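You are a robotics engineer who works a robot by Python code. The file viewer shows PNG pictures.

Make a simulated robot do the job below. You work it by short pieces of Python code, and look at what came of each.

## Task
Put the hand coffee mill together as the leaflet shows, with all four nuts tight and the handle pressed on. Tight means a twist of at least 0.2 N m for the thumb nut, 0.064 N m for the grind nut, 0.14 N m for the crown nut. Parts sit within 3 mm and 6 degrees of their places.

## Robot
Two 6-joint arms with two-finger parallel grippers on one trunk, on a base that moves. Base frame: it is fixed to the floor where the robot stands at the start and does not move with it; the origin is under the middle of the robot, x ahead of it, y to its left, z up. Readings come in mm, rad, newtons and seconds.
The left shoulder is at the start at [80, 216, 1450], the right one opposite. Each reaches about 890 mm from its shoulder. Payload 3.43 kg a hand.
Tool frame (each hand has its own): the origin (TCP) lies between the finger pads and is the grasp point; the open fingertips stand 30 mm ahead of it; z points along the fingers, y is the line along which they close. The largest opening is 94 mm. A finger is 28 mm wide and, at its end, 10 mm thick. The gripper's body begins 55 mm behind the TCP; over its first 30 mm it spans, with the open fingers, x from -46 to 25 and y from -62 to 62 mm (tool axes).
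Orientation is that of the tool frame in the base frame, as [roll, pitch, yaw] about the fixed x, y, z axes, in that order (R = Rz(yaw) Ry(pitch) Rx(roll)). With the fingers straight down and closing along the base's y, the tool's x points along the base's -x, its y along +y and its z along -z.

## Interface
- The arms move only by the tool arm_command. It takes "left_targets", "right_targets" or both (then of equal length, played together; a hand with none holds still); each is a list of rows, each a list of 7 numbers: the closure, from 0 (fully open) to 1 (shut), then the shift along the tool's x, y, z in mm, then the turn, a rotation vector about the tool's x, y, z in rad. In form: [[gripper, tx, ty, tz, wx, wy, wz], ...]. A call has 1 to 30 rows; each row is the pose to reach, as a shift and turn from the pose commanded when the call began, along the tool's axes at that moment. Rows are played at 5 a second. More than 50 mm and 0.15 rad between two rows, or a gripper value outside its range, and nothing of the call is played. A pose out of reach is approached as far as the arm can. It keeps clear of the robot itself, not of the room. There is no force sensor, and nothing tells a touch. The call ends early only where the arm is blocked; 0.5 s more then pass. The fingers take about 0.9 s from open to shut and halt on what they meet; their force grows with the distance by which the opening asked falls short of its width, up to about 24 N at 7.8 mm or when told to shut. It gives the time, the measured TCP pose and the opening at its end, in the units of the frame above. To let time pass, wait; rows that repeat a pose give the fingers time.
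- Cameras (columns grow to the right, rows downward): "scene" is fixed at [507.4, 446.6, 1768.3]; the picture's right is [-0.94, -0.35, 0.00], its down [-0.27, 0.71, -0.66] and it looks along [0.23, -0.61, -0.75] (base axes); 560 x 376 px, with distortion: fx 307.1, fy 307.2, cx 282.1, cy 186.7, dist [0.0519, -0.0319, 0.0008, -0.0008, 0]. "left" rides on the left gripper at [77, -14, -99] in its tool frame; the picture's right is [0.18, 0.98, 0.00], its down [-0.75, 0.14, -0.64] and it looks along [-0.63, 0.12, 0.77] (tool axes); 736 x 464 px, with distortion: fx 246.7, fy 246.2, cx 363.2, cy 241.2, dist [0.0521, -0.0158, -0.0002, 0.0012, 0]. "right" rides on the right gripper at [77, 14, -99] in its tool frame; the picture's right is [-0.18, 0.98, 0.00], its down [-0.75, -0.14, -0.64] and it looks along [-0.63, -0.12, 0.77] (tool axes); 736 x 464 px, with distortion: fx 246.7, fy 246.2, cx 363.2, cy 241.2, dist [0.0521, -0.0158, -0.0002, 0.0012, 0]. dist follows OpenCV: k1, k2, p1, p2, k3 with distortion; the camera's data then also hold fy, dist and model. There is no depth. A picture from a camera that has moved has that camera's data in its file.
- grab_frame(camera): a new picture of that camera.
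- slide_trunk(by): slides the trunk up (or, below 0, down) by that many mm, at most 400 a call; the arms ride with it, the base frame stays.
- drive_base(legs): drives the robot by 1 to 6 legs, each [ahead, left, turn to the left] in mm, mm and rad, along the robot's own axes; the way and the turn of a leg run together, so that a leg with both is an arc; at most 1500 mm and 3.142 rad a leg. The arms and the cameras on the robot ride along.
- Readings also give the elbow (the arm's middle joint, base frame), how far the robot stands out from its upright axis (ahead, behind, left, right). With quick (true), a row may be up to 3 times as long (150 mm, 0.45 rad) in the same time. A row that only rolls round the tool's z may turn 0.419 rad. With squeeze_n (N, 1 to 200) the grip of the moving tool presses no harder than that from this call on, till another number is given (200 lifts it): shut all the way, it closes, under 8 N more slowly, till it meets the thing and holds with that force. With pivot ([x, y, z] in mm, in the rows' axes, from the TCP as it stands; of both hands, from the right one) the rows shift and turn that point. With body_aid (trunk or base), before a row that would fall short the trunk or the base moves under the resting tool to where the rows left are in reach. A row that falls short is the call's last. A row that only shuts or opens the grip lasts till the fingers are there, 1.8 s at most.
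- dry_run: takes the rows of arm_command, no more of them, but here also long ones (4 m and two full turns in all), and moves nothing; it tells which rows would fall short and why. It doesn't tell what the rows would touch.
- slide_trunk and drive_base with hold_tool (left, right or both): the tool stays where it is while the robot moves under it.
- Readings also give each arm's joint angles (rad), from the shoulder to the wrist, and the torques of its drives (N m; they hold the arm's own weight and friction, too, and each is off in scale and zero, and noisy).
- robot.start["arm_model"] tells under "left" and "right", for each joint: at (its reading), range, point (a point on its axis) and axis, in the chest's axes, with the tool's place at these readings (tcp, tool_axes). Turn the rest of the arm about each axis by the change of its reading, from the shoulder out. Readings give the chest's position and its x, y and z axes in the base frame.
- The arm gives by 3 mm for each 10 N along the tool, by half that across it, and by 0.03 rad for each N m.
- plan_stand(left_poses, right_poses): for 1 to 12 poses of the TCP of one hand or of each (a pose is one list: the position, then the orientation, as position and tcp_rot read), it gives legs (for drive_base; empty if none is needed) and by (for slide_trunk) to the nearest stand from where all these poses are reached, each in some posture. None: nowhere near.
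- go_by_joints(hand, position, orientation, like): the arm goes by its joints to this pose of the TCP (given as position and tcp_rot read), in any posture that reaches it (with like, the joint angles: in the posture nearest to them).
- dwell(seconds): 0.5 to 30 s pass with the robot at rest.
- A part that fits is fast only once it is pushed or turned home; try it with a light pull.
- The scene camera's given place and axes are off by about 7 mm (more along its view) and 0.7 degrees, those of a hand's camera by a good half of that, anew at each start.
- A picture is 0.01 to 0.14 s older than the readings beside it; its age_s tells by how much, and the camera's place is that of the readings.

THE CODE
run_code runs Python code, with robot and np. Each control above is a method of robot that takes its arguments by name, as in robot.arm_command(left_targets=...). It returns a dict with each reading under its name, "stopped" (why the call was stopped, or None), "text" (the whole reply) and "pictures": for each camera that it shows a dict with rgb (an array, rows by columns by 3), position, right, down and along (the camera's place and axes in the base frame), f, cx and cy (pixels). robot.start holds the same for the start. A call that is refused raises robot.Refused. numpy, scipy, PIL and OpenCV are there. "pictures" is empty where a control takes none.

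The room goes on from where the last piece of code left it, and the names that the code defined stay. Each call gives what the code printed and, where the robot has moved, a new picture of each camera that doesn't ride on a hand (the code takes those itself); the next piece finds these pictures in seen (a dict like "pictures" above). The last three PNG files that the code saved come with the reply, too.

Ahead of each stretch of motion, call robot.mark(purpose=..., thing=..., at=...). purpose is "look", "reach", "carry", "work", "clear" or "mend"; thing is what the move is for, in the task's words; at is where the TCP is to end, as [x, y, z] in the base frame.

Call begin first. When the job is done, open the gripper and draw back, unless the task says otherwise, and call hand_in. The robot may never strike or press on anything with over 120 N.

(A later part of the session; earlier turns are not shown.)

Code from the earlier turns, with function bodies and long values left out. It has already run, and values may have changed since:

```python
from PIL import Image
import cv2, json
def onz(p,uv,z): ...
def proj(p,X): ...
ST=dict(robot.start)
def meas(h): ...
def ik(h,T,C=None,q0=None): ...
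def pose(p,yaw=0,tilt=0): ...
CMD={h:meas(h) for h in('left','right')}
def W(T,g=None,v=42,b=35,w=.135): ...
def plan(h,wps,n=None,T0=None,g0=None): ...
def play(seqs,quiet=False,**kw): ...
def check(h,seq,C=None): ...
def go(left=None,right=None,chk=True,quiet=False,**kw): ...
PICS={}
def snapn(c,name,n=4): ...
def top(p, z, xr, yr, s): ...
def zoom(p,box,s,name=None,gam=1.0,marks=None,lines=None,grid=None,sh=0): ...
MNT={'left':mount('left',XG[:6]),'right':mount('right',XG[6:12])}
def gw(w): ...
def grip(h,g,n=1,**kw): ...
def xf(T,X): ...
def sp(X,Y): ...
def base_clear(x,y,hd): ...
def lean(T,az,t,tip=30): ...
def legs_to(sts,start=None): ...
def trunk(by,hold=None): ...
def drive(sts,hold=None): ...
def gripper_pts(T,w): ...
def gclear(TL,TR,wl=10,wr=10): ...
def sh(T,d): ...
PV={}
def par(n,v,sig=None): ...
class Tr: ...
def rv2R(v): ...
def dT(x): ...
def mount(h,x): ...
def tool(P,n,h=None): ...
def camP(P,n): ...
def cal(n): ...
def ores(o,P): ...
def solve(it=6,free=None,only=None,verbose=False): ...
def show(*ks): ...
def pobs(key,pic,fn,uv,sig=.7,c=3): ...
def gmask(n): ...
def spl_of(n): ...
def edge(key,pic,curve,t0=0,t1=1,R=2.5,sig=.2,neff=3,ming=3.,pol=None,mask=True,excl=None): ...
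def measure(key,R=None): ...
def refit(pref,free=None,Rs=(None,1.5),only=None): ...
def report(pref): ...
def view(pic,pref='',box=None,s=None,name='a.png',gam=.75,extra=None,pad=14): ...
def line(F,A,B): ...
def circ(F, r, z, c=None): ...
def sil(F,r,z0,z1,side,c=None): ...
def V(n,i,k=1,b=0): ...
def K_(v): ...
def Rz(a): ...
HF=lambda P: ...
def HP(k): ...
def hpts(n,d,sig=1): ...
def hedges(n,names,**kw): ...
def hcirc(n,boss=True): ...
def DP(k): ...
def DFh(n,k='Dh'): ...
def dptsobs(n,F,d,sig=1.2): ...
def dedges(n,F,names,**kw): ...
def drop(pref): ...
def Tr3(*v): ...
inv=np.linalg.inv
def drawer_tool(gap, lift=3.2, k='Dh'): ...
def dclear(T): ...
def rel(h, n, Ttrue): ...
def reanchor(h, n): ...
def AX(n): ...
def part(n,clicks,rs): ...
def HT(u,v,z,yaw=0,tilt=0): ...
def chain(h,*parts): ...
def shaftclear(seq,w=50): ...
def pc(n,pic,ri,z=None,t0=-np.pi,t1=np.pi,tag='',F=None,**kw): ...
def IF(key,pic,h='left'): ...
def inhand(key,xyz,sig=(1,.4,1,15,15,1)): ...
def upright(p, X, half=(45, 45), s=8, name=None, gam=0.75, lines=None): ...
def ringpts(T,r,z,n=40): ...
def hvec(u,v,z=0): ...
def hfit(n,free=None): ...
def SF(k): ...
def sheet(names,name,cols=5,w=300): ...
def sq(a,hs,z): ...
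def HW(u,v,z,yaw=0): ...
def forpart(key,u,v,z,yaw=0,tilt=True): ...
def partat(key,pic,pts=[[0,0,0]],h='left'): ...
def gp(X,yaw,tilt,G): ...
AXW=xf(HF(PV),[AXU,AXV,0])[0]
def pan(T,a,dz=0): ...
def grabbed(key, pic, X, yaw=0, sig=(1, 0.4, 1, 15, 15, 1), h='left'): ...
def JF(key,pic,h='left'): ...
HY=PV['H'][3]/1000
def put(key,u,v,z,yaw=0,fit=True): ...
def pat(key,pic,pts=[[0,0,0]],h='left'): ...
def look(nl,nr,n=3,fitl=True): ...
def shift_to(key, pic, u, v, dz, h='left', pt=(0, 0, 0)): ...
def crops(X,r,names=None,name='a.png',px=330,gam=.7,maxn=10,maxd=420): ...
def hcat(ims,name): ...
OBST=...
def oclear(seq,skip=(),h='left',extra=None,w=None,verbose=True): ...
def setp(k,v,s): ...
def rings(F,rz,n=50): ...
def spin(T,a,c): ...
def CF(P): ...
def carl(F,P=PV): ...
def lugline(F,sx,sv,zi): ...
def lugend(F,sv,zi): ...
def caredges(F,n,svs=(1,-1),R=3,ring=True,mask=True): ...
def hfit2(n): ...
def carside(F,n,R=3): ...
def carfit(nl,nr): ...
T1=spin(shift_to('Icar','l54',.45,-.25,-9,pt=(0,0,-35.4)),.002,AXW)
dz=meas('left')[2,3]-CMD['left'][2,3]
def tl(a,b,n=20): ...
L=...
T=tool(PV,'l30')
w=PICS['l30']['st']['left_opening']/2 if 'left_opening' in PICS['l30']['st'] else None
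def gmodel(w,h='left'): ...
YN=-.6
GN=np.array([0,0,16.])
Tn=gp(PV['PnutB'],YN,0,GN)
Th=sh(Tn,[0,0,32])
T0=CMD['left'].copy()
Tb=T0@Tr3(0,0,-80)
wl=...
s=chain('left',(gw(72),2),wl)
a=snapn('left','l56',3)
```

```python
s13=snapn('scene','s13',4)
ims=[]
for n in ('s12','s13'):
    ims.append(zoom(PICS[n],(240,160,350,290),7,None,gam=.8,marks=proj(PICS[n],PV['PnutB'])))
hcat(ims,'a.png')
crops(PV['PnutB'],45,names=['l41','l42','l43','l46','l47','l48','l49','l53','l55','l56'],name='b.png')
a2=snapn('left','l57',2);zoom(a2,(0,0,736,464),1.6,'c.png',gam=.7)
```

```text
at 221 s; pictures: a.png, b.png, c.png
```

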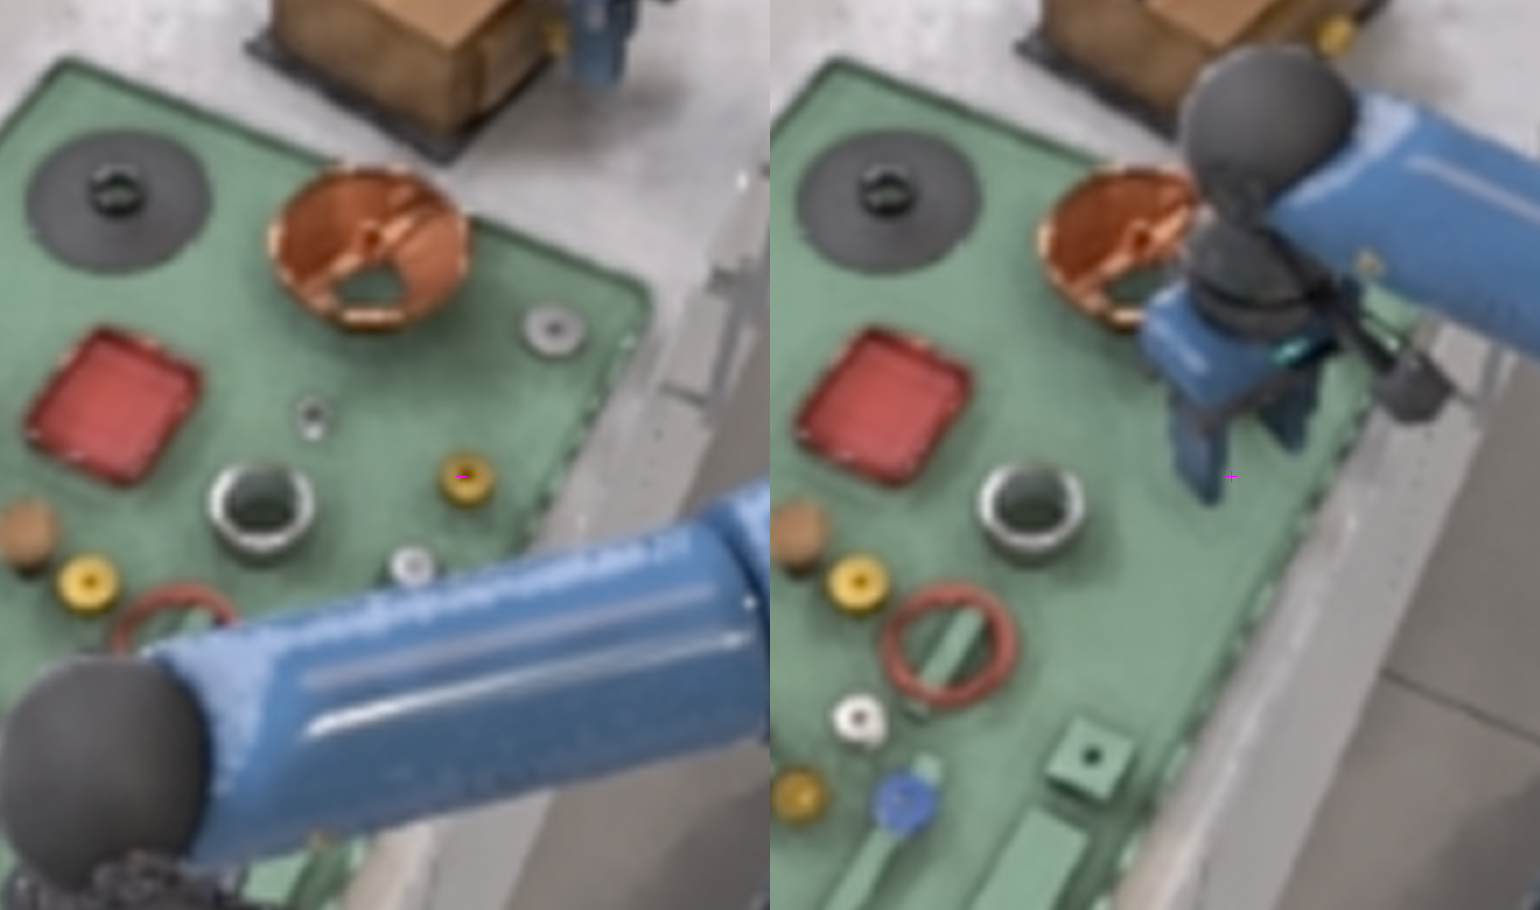

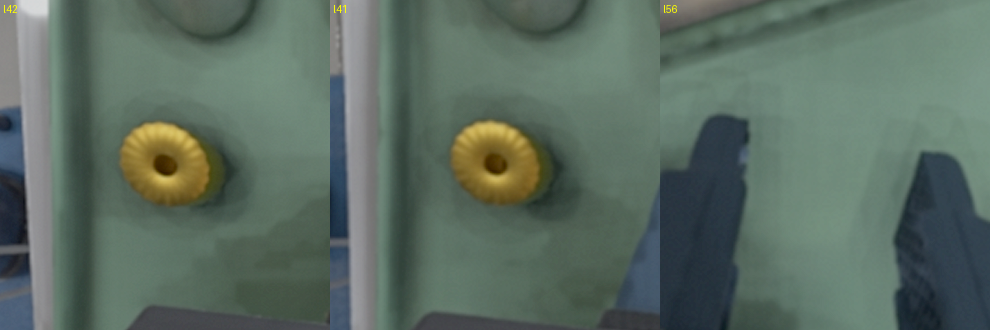

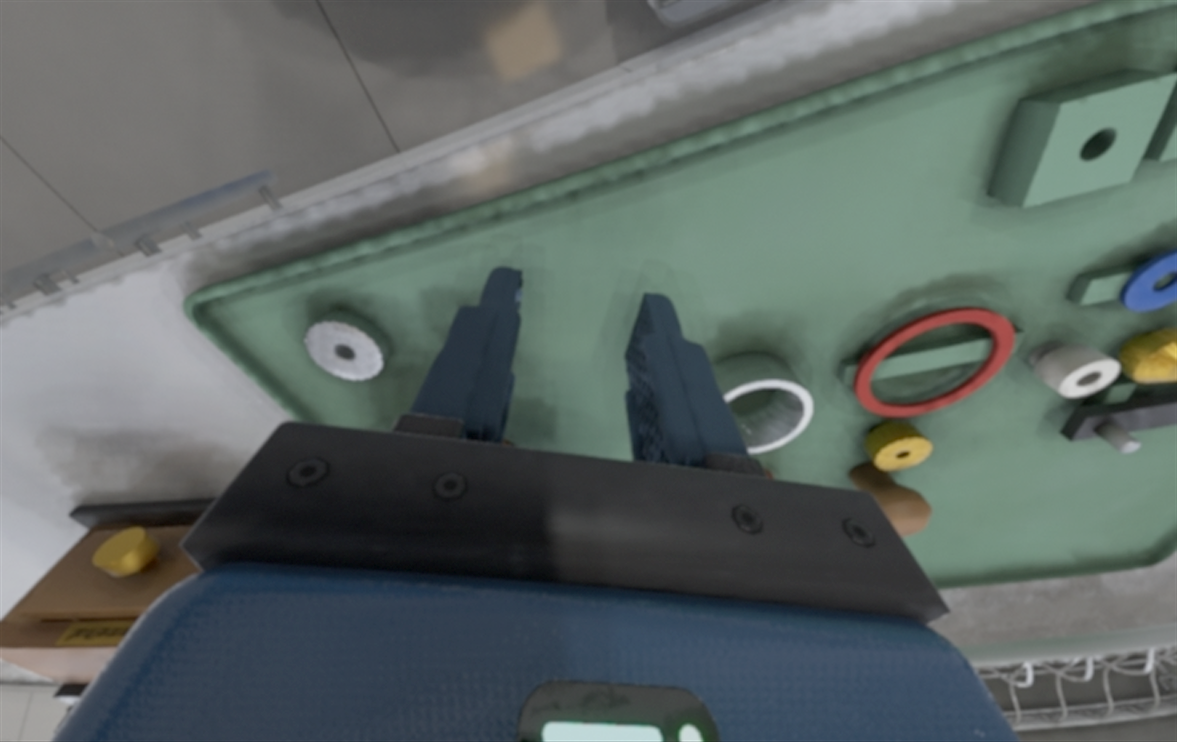

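```python
zoom(PICS['s13'],(0,0,560,376),3,'a.png',gam=.8)
im=PICS['s13']['rgb'].astype(float);hsv=cv2.cvtColor(PICS['s13']['rgb'],cv2.COLOR_RGB2HSV)
m=((hsv[...,0]>=17)&(hsv[...,0]<=30)&(hsv[...,1]>130)&(hsv[...,2]>90)).astype(np.uint8)
n,lab,stt,cen=cv2.connectedComponentsWithStats(m)
for i in range(1,n):
    if stt[i,4]>=3: print(cen[i].round(1),stt[i,4],onz(PICS['s13'],cen[i],865).round(0))
zoom(PICS['r48'],(0,0,736,464),1.6,'b.png',gam=.8)
print(ST['text'])
```

```text
[320.6 164.9] 17 [ 678. -458.  865.]
[252.4 243.6] 44 [789. -17. 865.]
[244.  273.5] 38 [769.  88. 865.]
time: 0.0
left_position: [522.3, 99.7, 998.8]
left_tcp_rot: [-3.139, -0.001, 3.141]
left_width: 93.8
left_joint angles: [-0.257, 0.321, 0.0, 1.642, 0.0, -1.963, 0.257]
left_joint torques: [1.89, 12.68, -0.37, 8.8, 0.14, 0.01, -0.1]
left_elbow: [223.6, 179.2, 1117.1]
right_position: [480.9, -373.8, 1000.9]
right_tcp_rot: [-3.14, 0.002, 3.141]
right_width: 93.8
right_joint angles: [0.375, 0.253, 0.0, 1.742, 0.0, -1.995, -0.375]
right_joint torques: [-0.42, 14.2, -0.2, 6.75, 0.08, -0.02, -0.04]
right_elbow: [198.4, -260.6, 1107.7]
trunk travel left (down, up): [-781.0, 59.0]
robot x, y, heading: [-1.5, -0.9, -0.0]
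stands out: [570.0, 332.0, 304.0, 436.0]
chest position: [-0.7, -0.9, 1449.4]
chest axes: [[1.0, 0.0, -0.0002], [0.0, 1.0, 0.0001], [0.0002, -0.0001, 1.0]]
at 221 s; pictures: a.png, b.png
```

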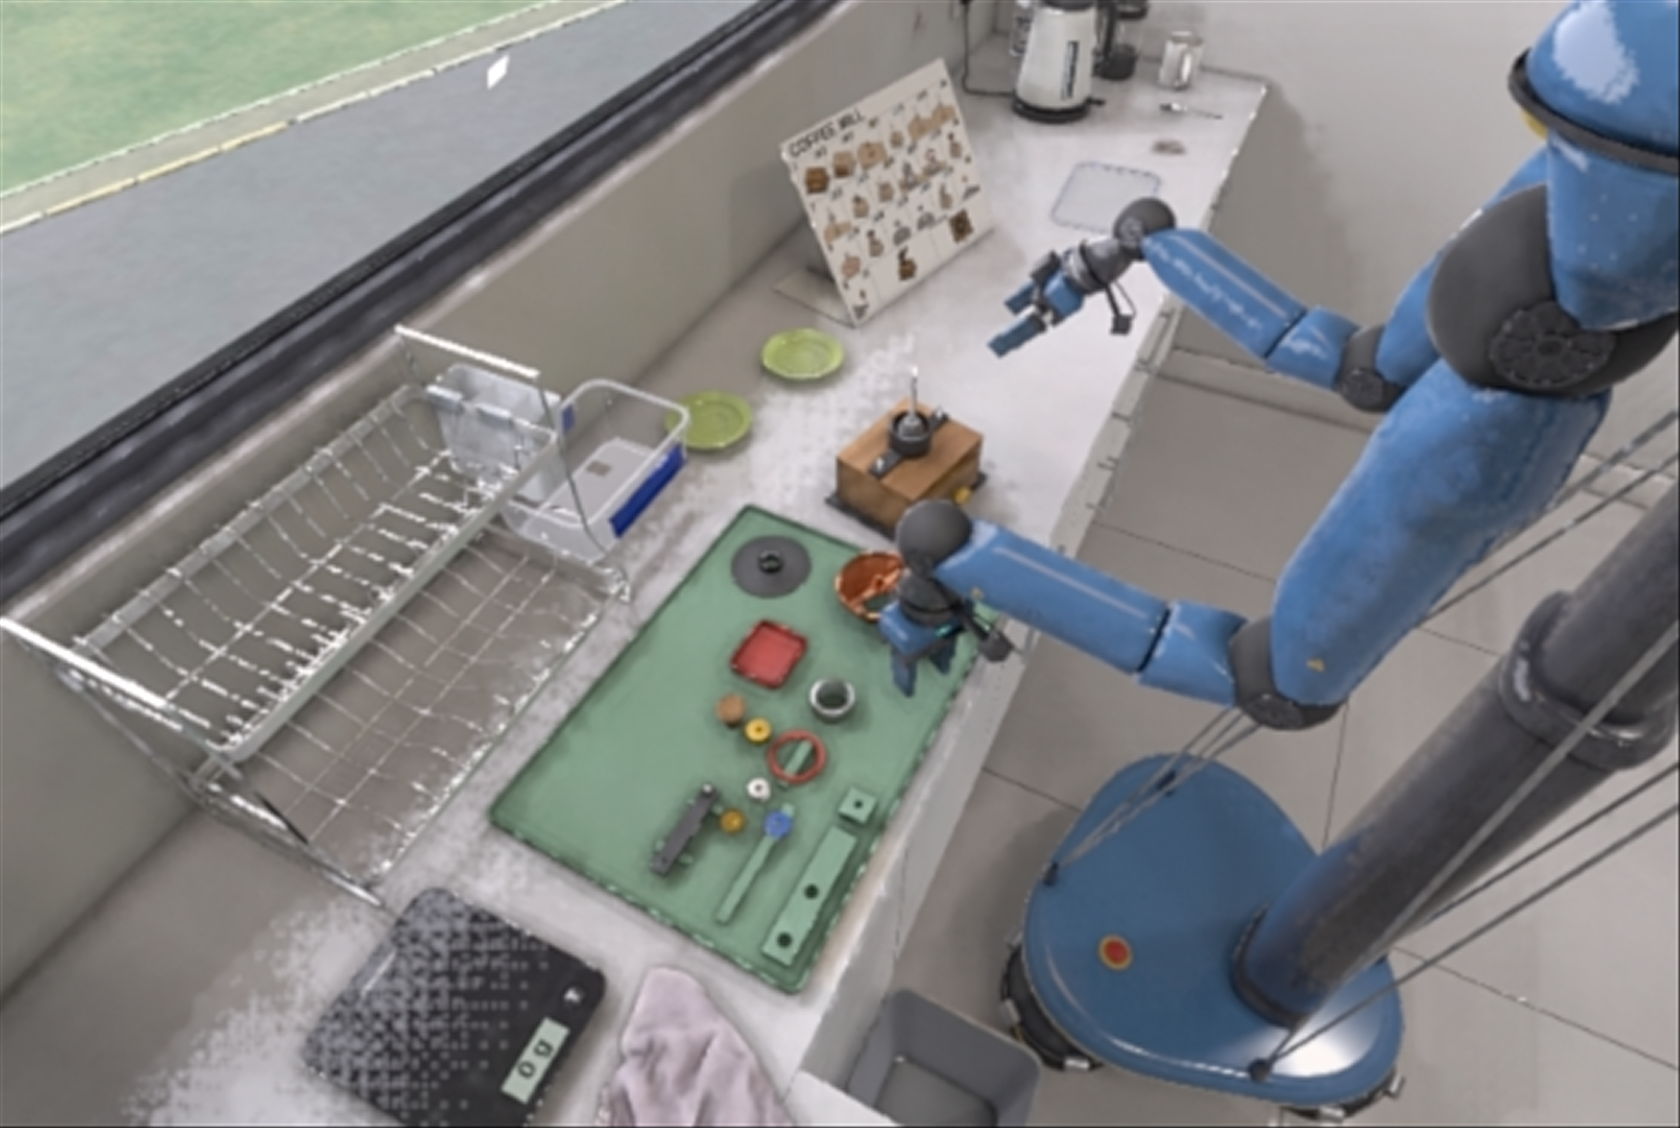

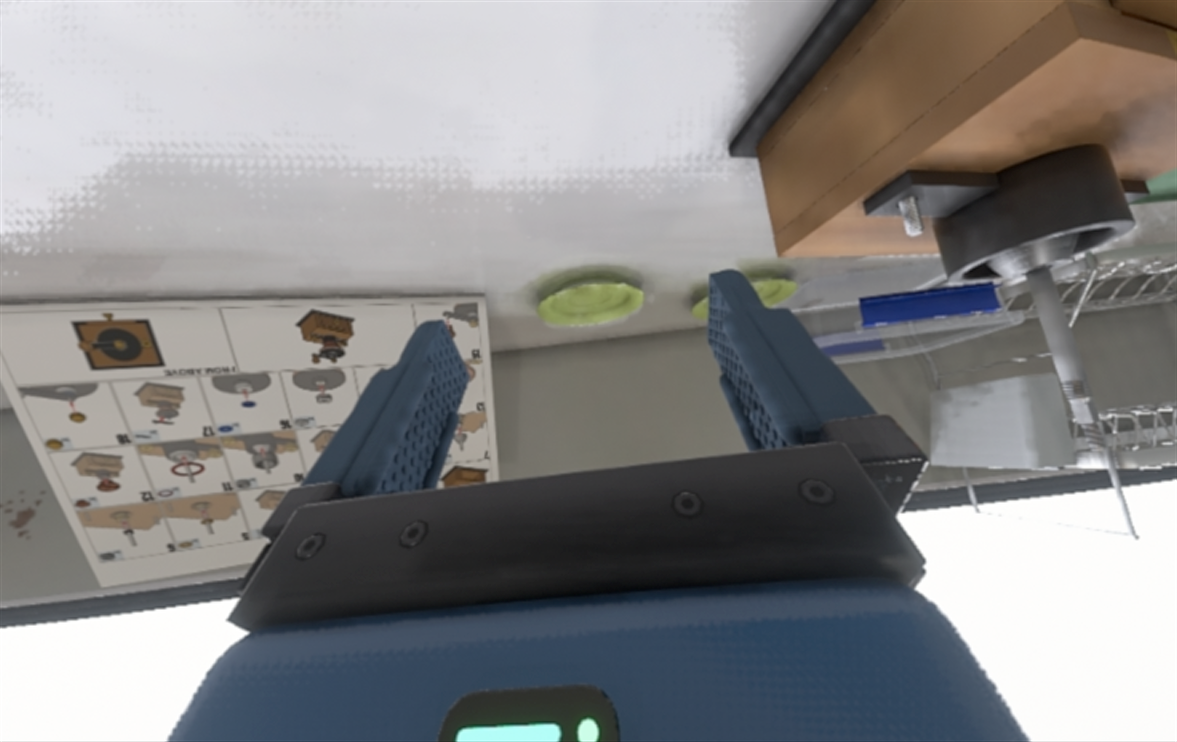

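```python
zoom(PICS['l57'],(220,220,520,330),5,'a.png',gam=.55)
zoom(PICS['s13'],(265,160,355,245),12,'b.png',gam=.8,sh=.5)
# where on the counter could a nut hide from both the scene and the left camera?
T=tool(PV,'l56');G=xf(T,gmodel(40))
sc=PICS['s13'];im=top(sc,860,(560,1000),(-520,240),1.8);I=Image.fromarray(im);I.save('c1.png')
im2=top(cal('l56'),860,(560,1000),(-520,240),1.8)
S=Image.new('RGB',(I.width,I.height*2));S.paste(I,(0,0));S.paste(Image.fromarray((255*(im2/255)**.7).astype(np.uint8)),(0,I.height));S.save('c.png')
```

```text
at 221 s; pictures: b.png, c1.png, c.png
```

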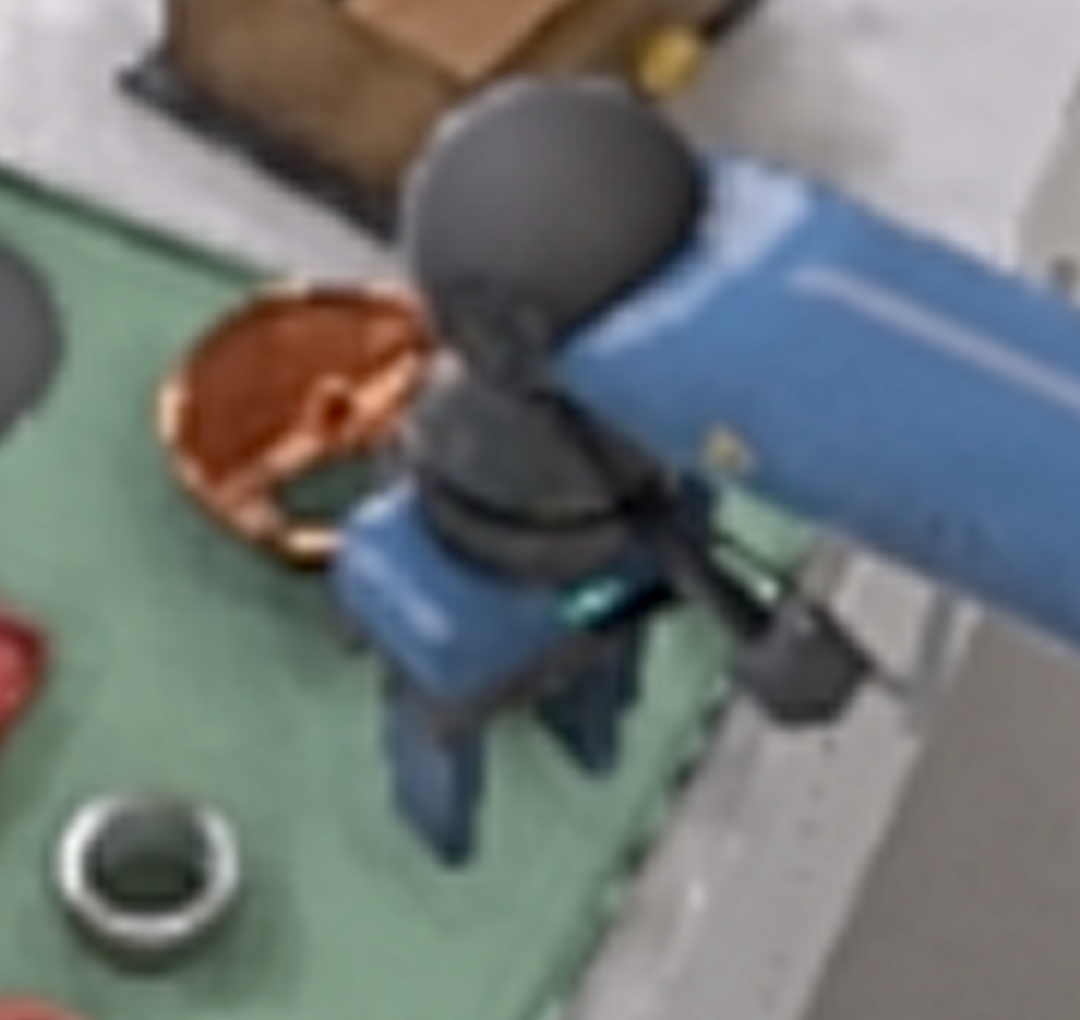

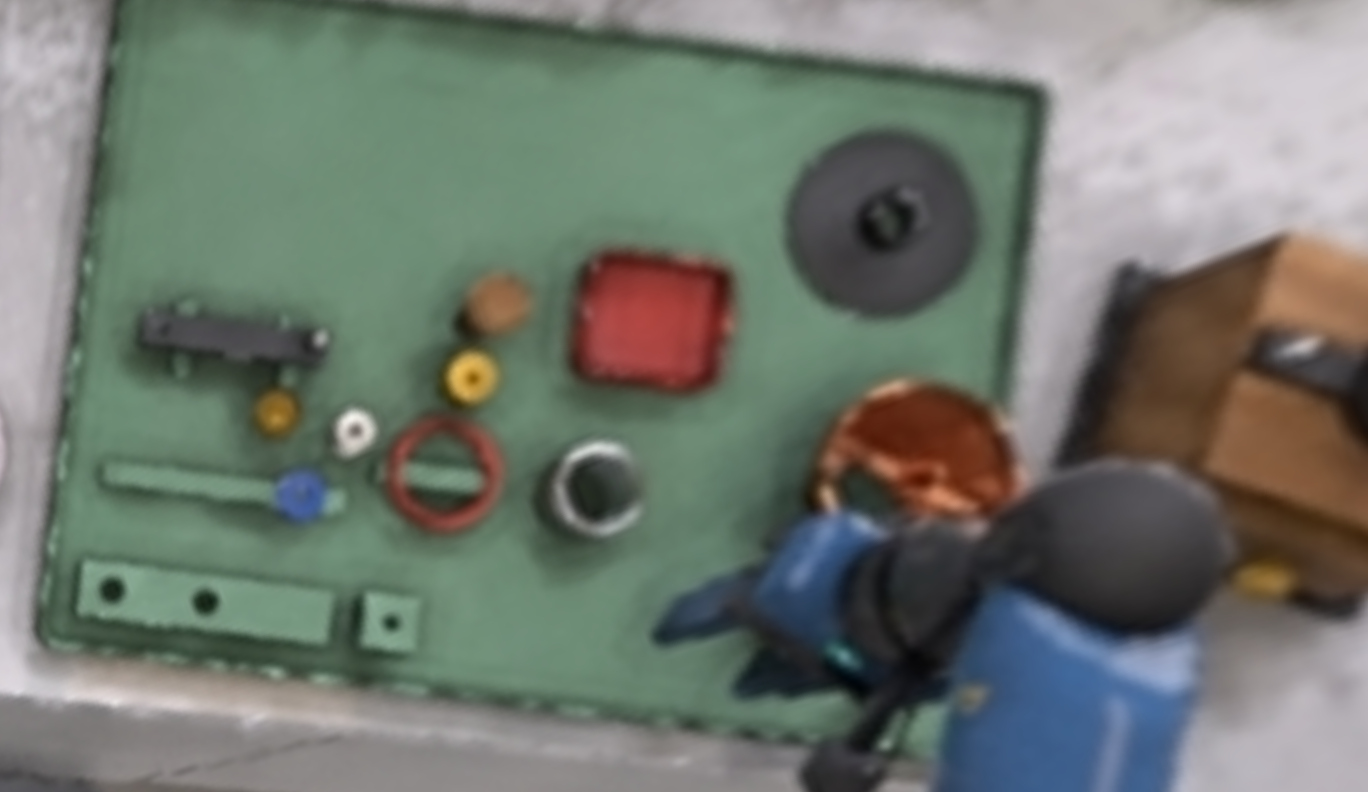

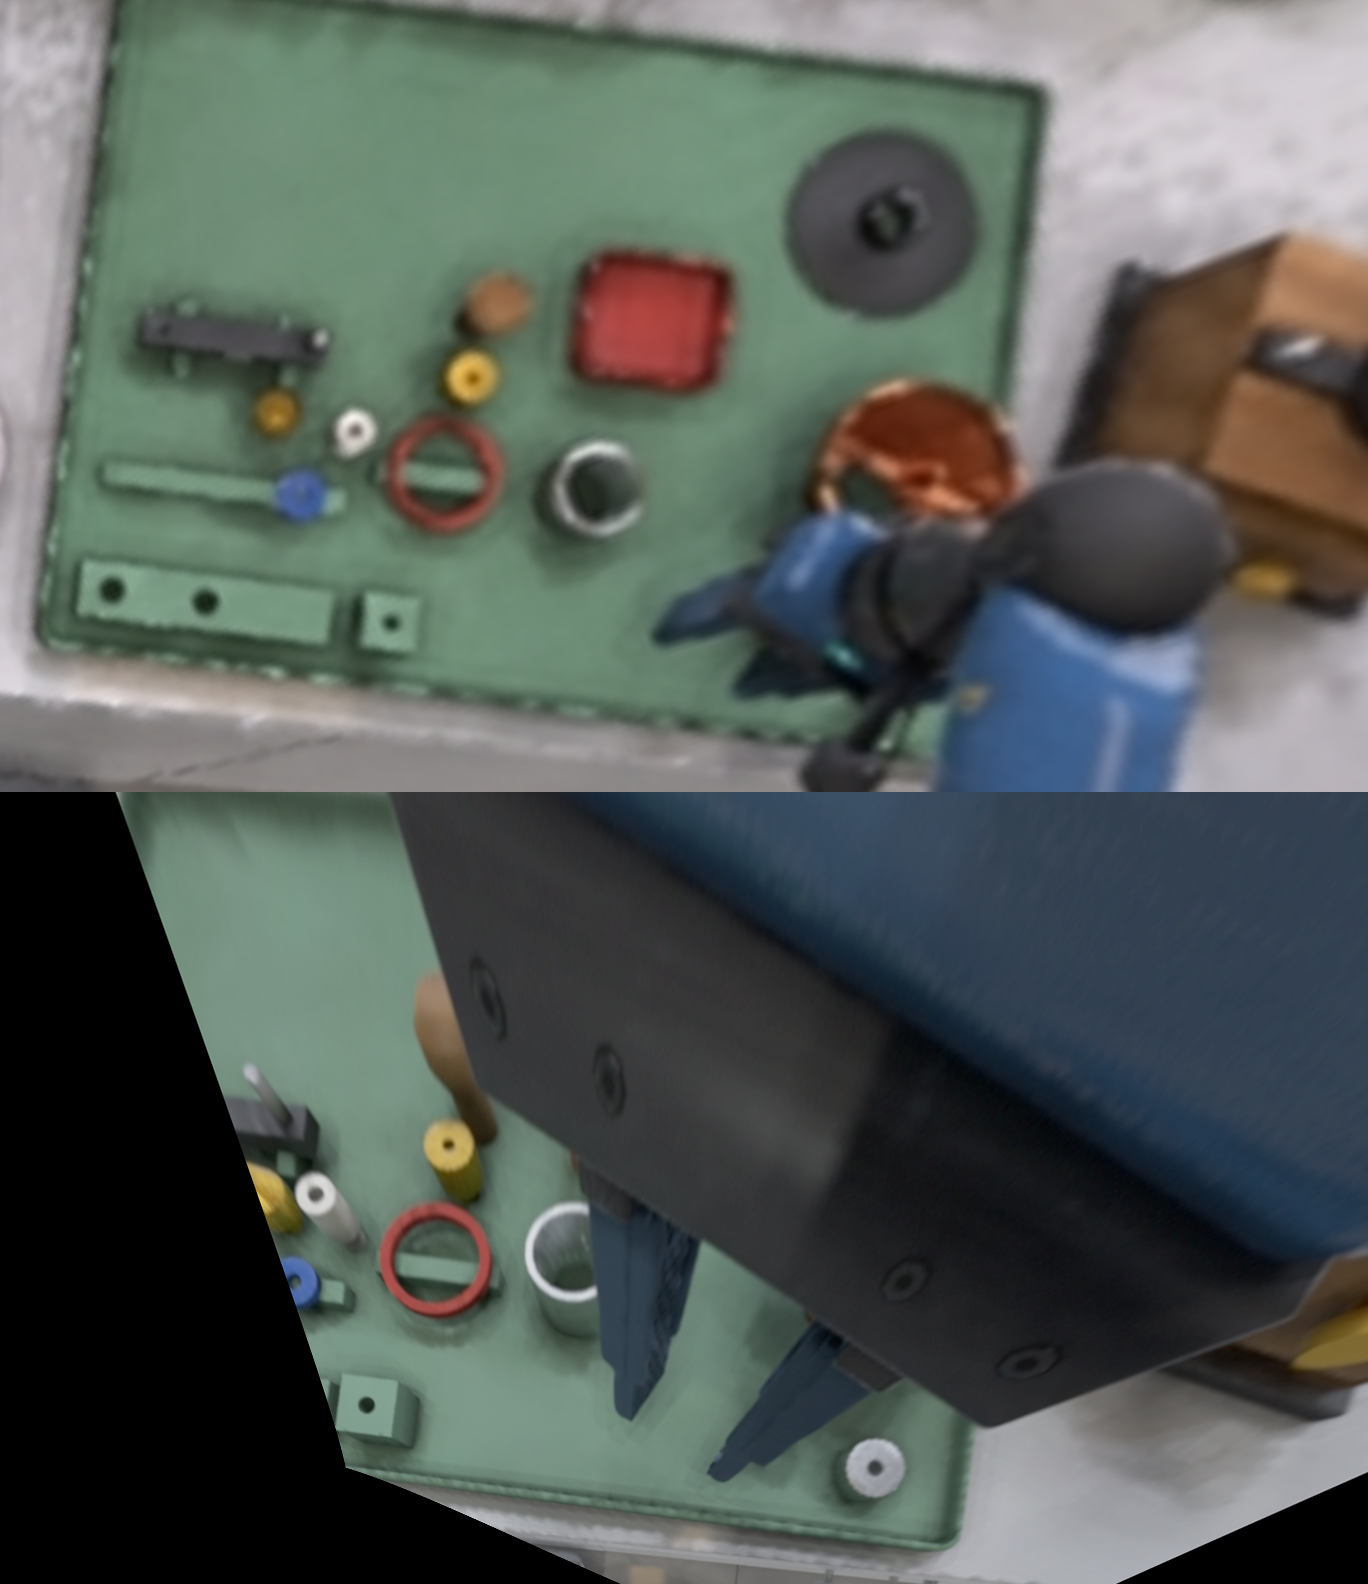

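```python
pc('ring','l56',0,R=4,t0=-1,t1=3);pc('gasket','l56',0,R=4,t0=1.5,t1=4.8);pc('gasket','l56',1,R=4,t0=-1.5,t1=1.5);pc('white','l56',0,R=4,t0=1.5,t1=4.8);pc('nutA','l56',0,R=3,t0=1.5,t1=4.8)
refit(('C_ring_l56','C_gasket_l56','C_white_l56','C_nutA_l56'),free=['d_l56l'],Rs=(None,2,1.5));show('d_l56l');report('C_gasket_l56');report('C_nutA_l56');report('C_ring_l56')
reanchor('left','l56')
OBST.pop('nutB');OBST['gasket']=(738.8,-4,30.2,862.6)
YN=-.25
Tn=gp(PV['PnutA'],YN,0,GN);Th=sh(Tn,[0,0,36])
wl=[W(sh(CMD['left'],[35,28,22]),v=30,b=25),W(sh(Th,[-25,-18,18]),b=20),W(Th,g=gw(40),v=18)]
s=plan('left',wl);print(check('left',s));oclear(s);oclear([(Tn,gw(38))])
robot.mark(purpose='reach',thing='thumb nut',at=[float(x) for x in Tn[:3,3]])
play({'left':s})
a=snapn('left','l58',3);tool(PV,'l58');s14=snapn('scene','s14',4)
zoom(a,(0,0,736,464),1.6,'a.png',gam=.7,lines=[proj(cal('l58'),l) for l in rings(AX('PnutA'),((12.6,0),(12.6,-17.5)))])
Image.fromarray(top(s14,860,(560,1000),(-520,240),1.8)).save('b.png')
```

```text
d_l56l [-0.64 -0.23  0.05  0.36  0.22  2.2 ] +- [0.22 0.21 0.28 1.03 1.15 0.99]
C_gasket_l56_0:50 +0.05/0.20 | C_gasket_l56_1:50 +0.01/0.21
C_nutA_l56_0:30 -0.07/0.25
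C_ring_l56_0:12 +0.02/0.16
(np.float64(3.230033794837383e-11), 3, array([ 0.49,  0.37,  0.  ,  1.2 , -0.  , -1.58, -0.41]))
8 rows {'handle': (15.8, 7), 'nutA': (22.3, 7)}
1 rows {'nutA': (6.5, 0), 'gasket': (12.3, 0), 'handle': (14.8, 0)}
t 224.1 left p=[788.6 -18.2 923.5] dp=[-1.3  -2.11  1.97] dr=[ 2.5  -4.76  4.41] w=40.6 q=[ 0.48  0.37  0.    1.22  0.   -1.58 -0.4 ] chest z 1485.9
at 224 s; pictures: scene, a.png, b.png
```

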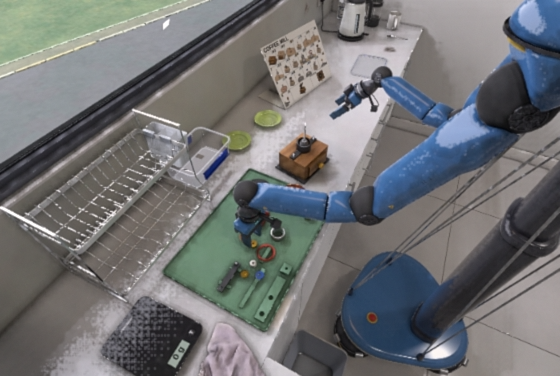

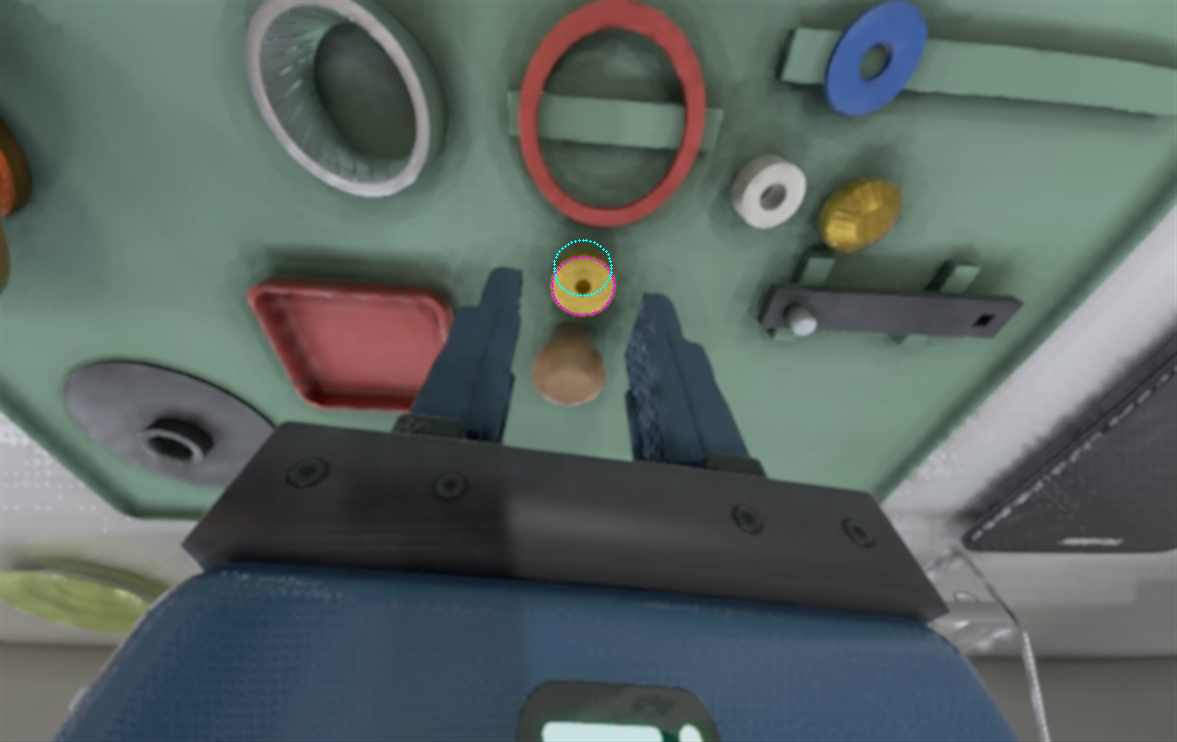

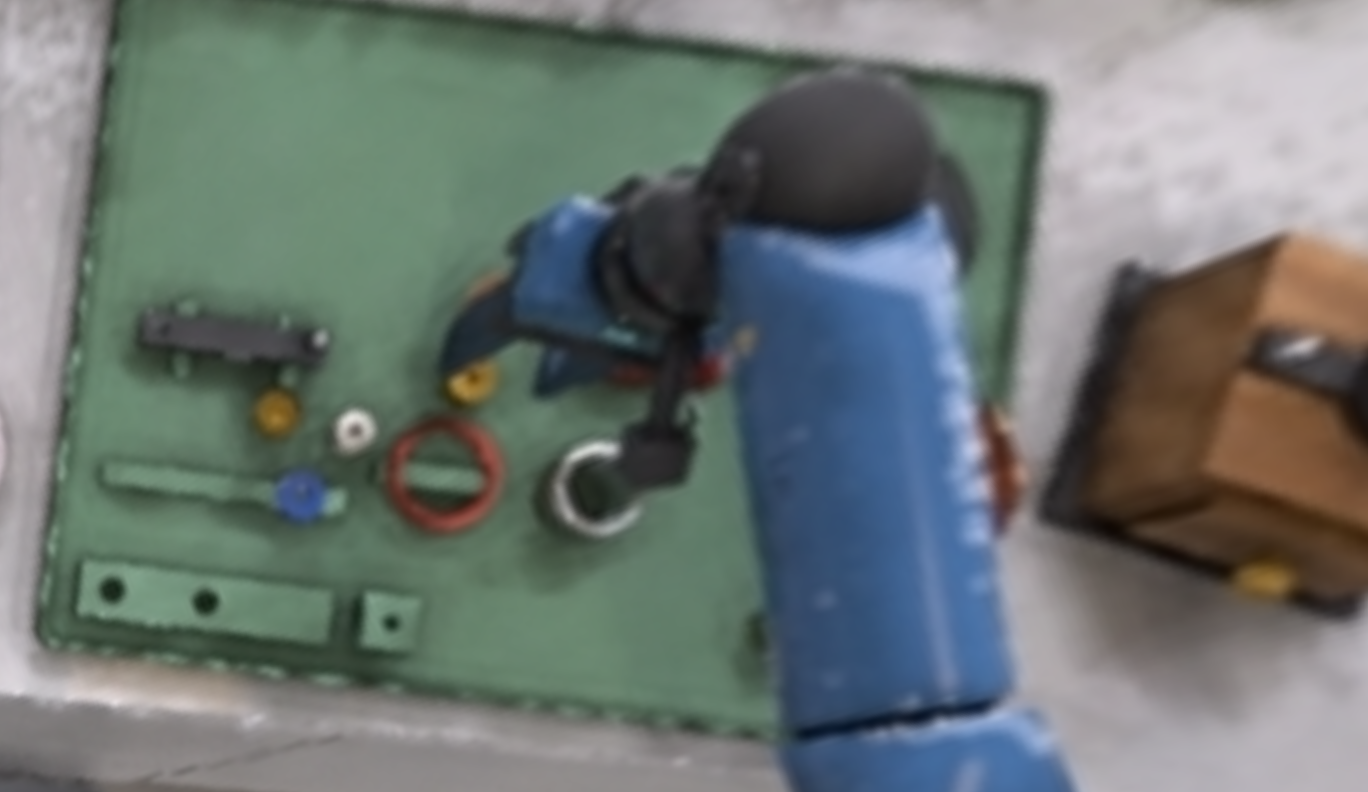

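```python
pc('ring','l58',0,R=4,t0=1.2,t1=5.1);pc('ring','l58',1,R=4,t0=-1.5,t1=1.5);pc('gasket','l58',0,R=4,t0=1.5,t1=4.8);pc('gasket','l58',1,R=4,t0=-1.5,t1=1.5);pc('white','l58',0,R=4,t0=1.5,t1=4.8);pc('white','l58',1,R=3,t0=-1.6,t1=1.6);pc('nutA','l58',0,R=3,t0=1.3,t1=5);pc('nutA','l58',1,R=2)
setp('Rblue',[13.3,4.4],[2,1]);setp('Pblue',[727.5,74.8,861.8],[3,3,2])
for n in ('l58','l31','l32','l26','l27'): pc('blue',n,0,R=4,t0=1.5,t1=4.8);pc('blue',n,1,R=3,t0=-1.6,t1=1.6)
fr=[p+n for p in 'PR' for n in ('ring','gasket','nutA','white','blue')]+['d_l58l','d_l56l','d_l46l']
refit(('C_ring_l58','C_gasket_l58','C_white_l58','C_nutA_l58','C_blue'),free=fr,Rs=(None,2,1.5));show(*fr)
for n in ('ring','gasket','nutA','white','blue'): report('C_'+n+'_l58')
view('l58','C_',name='a.png')
```

```text
Pring [726.61 -82.07 875.47] +- [0.03 0.04 0.07]
Pgasket [738.75  -4.01 862.63] +- [0.04 0.03 0.05]
PnutA [789.85 -16.07 869.63] +- [0.08 0.04 0.09]
Pwhite [759.88  49.54 873.1 ] +- [0.06 0.05 0.09]
Pblue [727.53  74.5  861.91] +- [0.06 0.04 0.09]
Rring [24.09 20.43] +- [0.04 0.03]
Rgasket [30.17 24.4 ] +- [0.04 0.03]
RnutA [12.88  3.1 ] +- [0.05 0.04]
Rwhite [10.1   4.07] +- [0.04 0.04]
Rblue [13.04  4.12] +- [0.05 0.04]
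d_l58l [-0.29  0.32 -0.23  1.47 -0.47  2.53] +- [0.08 0.08 0.1  1.11 1.26 0.51]
d_l56l [-0.59 -0.45 -0.02 -0.12  0.11  1.69] +- [0.23 0.23 0.29 1.08 1.19 1.03]
d_l46l [-1.46  0.22  0.14 -4.33  1.92  0.88] +- [0.11 0.07 0.16 0.64 0.74 0.44]
C_ring_l58_0:40 -0.08/0.43 | C_ring_l58_1:50 -0.05/0.31
C_gasket_l58_0:50 +0.04/0.13 | C_gasket_l58_1:50 -0.03/0.34
C_nutA_l58_0:45 -0.01/0.17 | C_nutA_l58_1:19 -0.07/0.14
C_white_l58_0:43 -0.06/0.16 | C_white_l58_1:17 -0.05/0.15
C_blue_l58_0:43 -0.12/0.22 | C_blue_l58_1:22 -0.29/0.37
at 224 s; pictures: a.png
```

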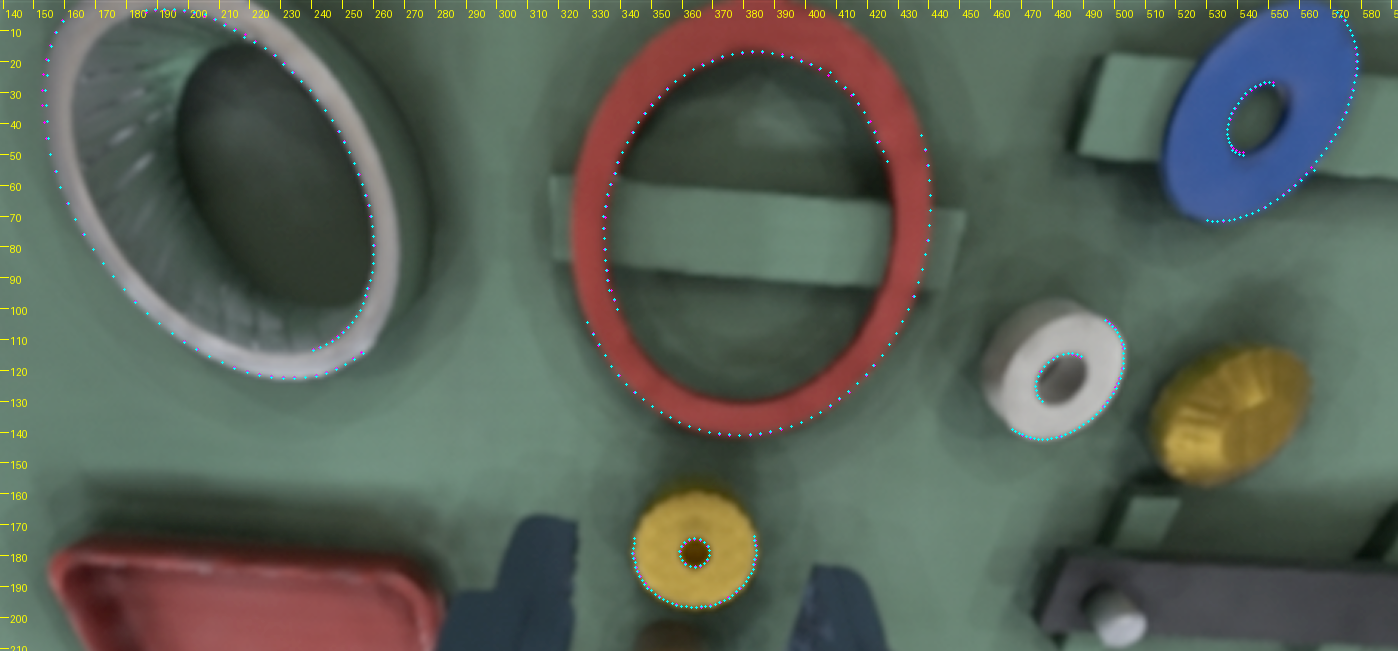

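```python
reanchor('left','l58')
Tn=gp(PV['PnutA']-[0,0,.6],YN,0,GN)
go(left=[W(sh(Tn,[0,0,8]),g=gw(38),v=13,b=3),W(Tn,g=gw(34),v=6)])
a=snapn('left','l59',3);tool(PV,'l59')
def matfit(n,items):
    ks=[]
    for nm in items:
        pc(nm,n,0,R=4,t0=1.4,t1=4.9);ks.append(f'C_{nm}_{n}')
        if nm in('ring','gasket','white','blue'): pc(nm,n,1,R=3.5,t0=-1.5,t1=1.5)
        if nm in('nutA','nutB','grind'): pc(nm,n,1,R=2.5)
    refit(tuple(ks),free=['d_'+n+n[0]],Rs=(None,2,1.5));show('d_'+n+n[0])
    for k in ks: report(k)
matfit('l59',('gasket','nutA','white','ring'));print(xf(inv(tool(PV,'l59')),PV['PnutA']))
```

```text
t 225.7 left p=[789.7 -15.7 883.8] dp=[-0.15  0.37 -1.23] dr=[-1.07 -1.79  4.41] w=38.5 q=[ 0.49  0.39  0.    1.05  0.   -1.45 -0.4 ] chest z 1485.9
d_l59l [-0.76  0.53 -0.41 -1.06  0.76  3.31] +- [0.03 0.03 0.06 0.75 1.08 0.42]
C_gasket_l59_0:50 +0.04/0.20 | C_gasket_l59_1:50 +0.06/0.50
C_nutA_l59_0:50 -0.04/0.23 | C_nutA_l59_1:22 -0.02/0.13
C_white_l59_0:50 -0.01/0.22 | C_white_l59_1:20 -0.11/0.13
C_ring_l59_0:40 -0.11/0.20 | C_ring_l59_1:40 -0.03/0.21
[[ 0.38  0.1  14.36]]
at 226 s; pictures: scene
```

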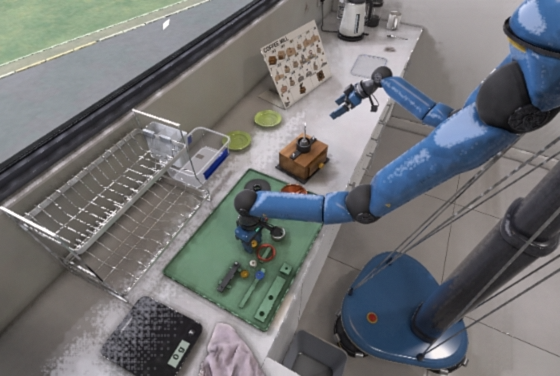

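```python
grip('left',1.0)
reanchor('left','l59')
grabbed('InA','l59',xf(tool(PV,'l59'),[.38,0,14.36])[0],YN,sig=(.5,.3,.7,8,8,1))
OBST.pop('nutA');SLu,SLv=.5,65.7;SRu,SRv=.4,-65.7
y0=.5-HY
wl=[W(sh(CMD['left'],[0,0,45]),v=14,b=20),W(put('InA',SLu-10,SLv+90,62,y0-.2),b=70),W(put('InA',SLu,SLv,60,y0),b=8,v=28),W(put('InA',SLu,SLv,46,y0),v=7)]
s=plan('left',wl);print(len(s),check('left',s));oclear(s,w=25.5)
robot.mark(purpose='carry',thing='thumb nut',at=[float(x) for x in put('InA',SLu,SLv,41,y0)[:3,3]])
go(left=wl)
a,b=look('l60','r49',4);hfit('r49');s15=snapn('scene','s15',4)
zoom(a,(0,0,736,464),1.6,'a.png',gam=.7)
Image.fromarray(top(s15,865,(560,1000),(-400,240),1.8)).save('b.png')
```

```text
t 226.3 left p=[789.8 -15.6 883.6] dp=[-0.05  0.47 -1.43] dr=[-1.07 -1.79  4.41] w=23.4 q=[ 0.49  0.39  0.    1.05 -0.   -1.44 -0.4 ] chest z 1485.9
17 (np.float64(6.82275700751028e-13), 9, array([-0.23,  0.6 ,  0.  ,  1.07, -0.  , -1.67,  1.07]))
17 rows {'gasket': (10.4, 0), 'handle': (10.8, 2), 'mcar': (11.0, 15), 'studL': (11.7, 16), 'shaft': (20.4, 15)}
t 230.2 left p=[ 778.6 -388.7  996.9] dp=[1.53 0.03 1.64] dr=[ 3.97 -0.43 -1.58] w=23.4 q=[-0.24  0.59  0.    1.08 -0.01 -1.68  1.07] chest z 1485.9
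at 230 s; pictures: scene, a.png, b.png
```

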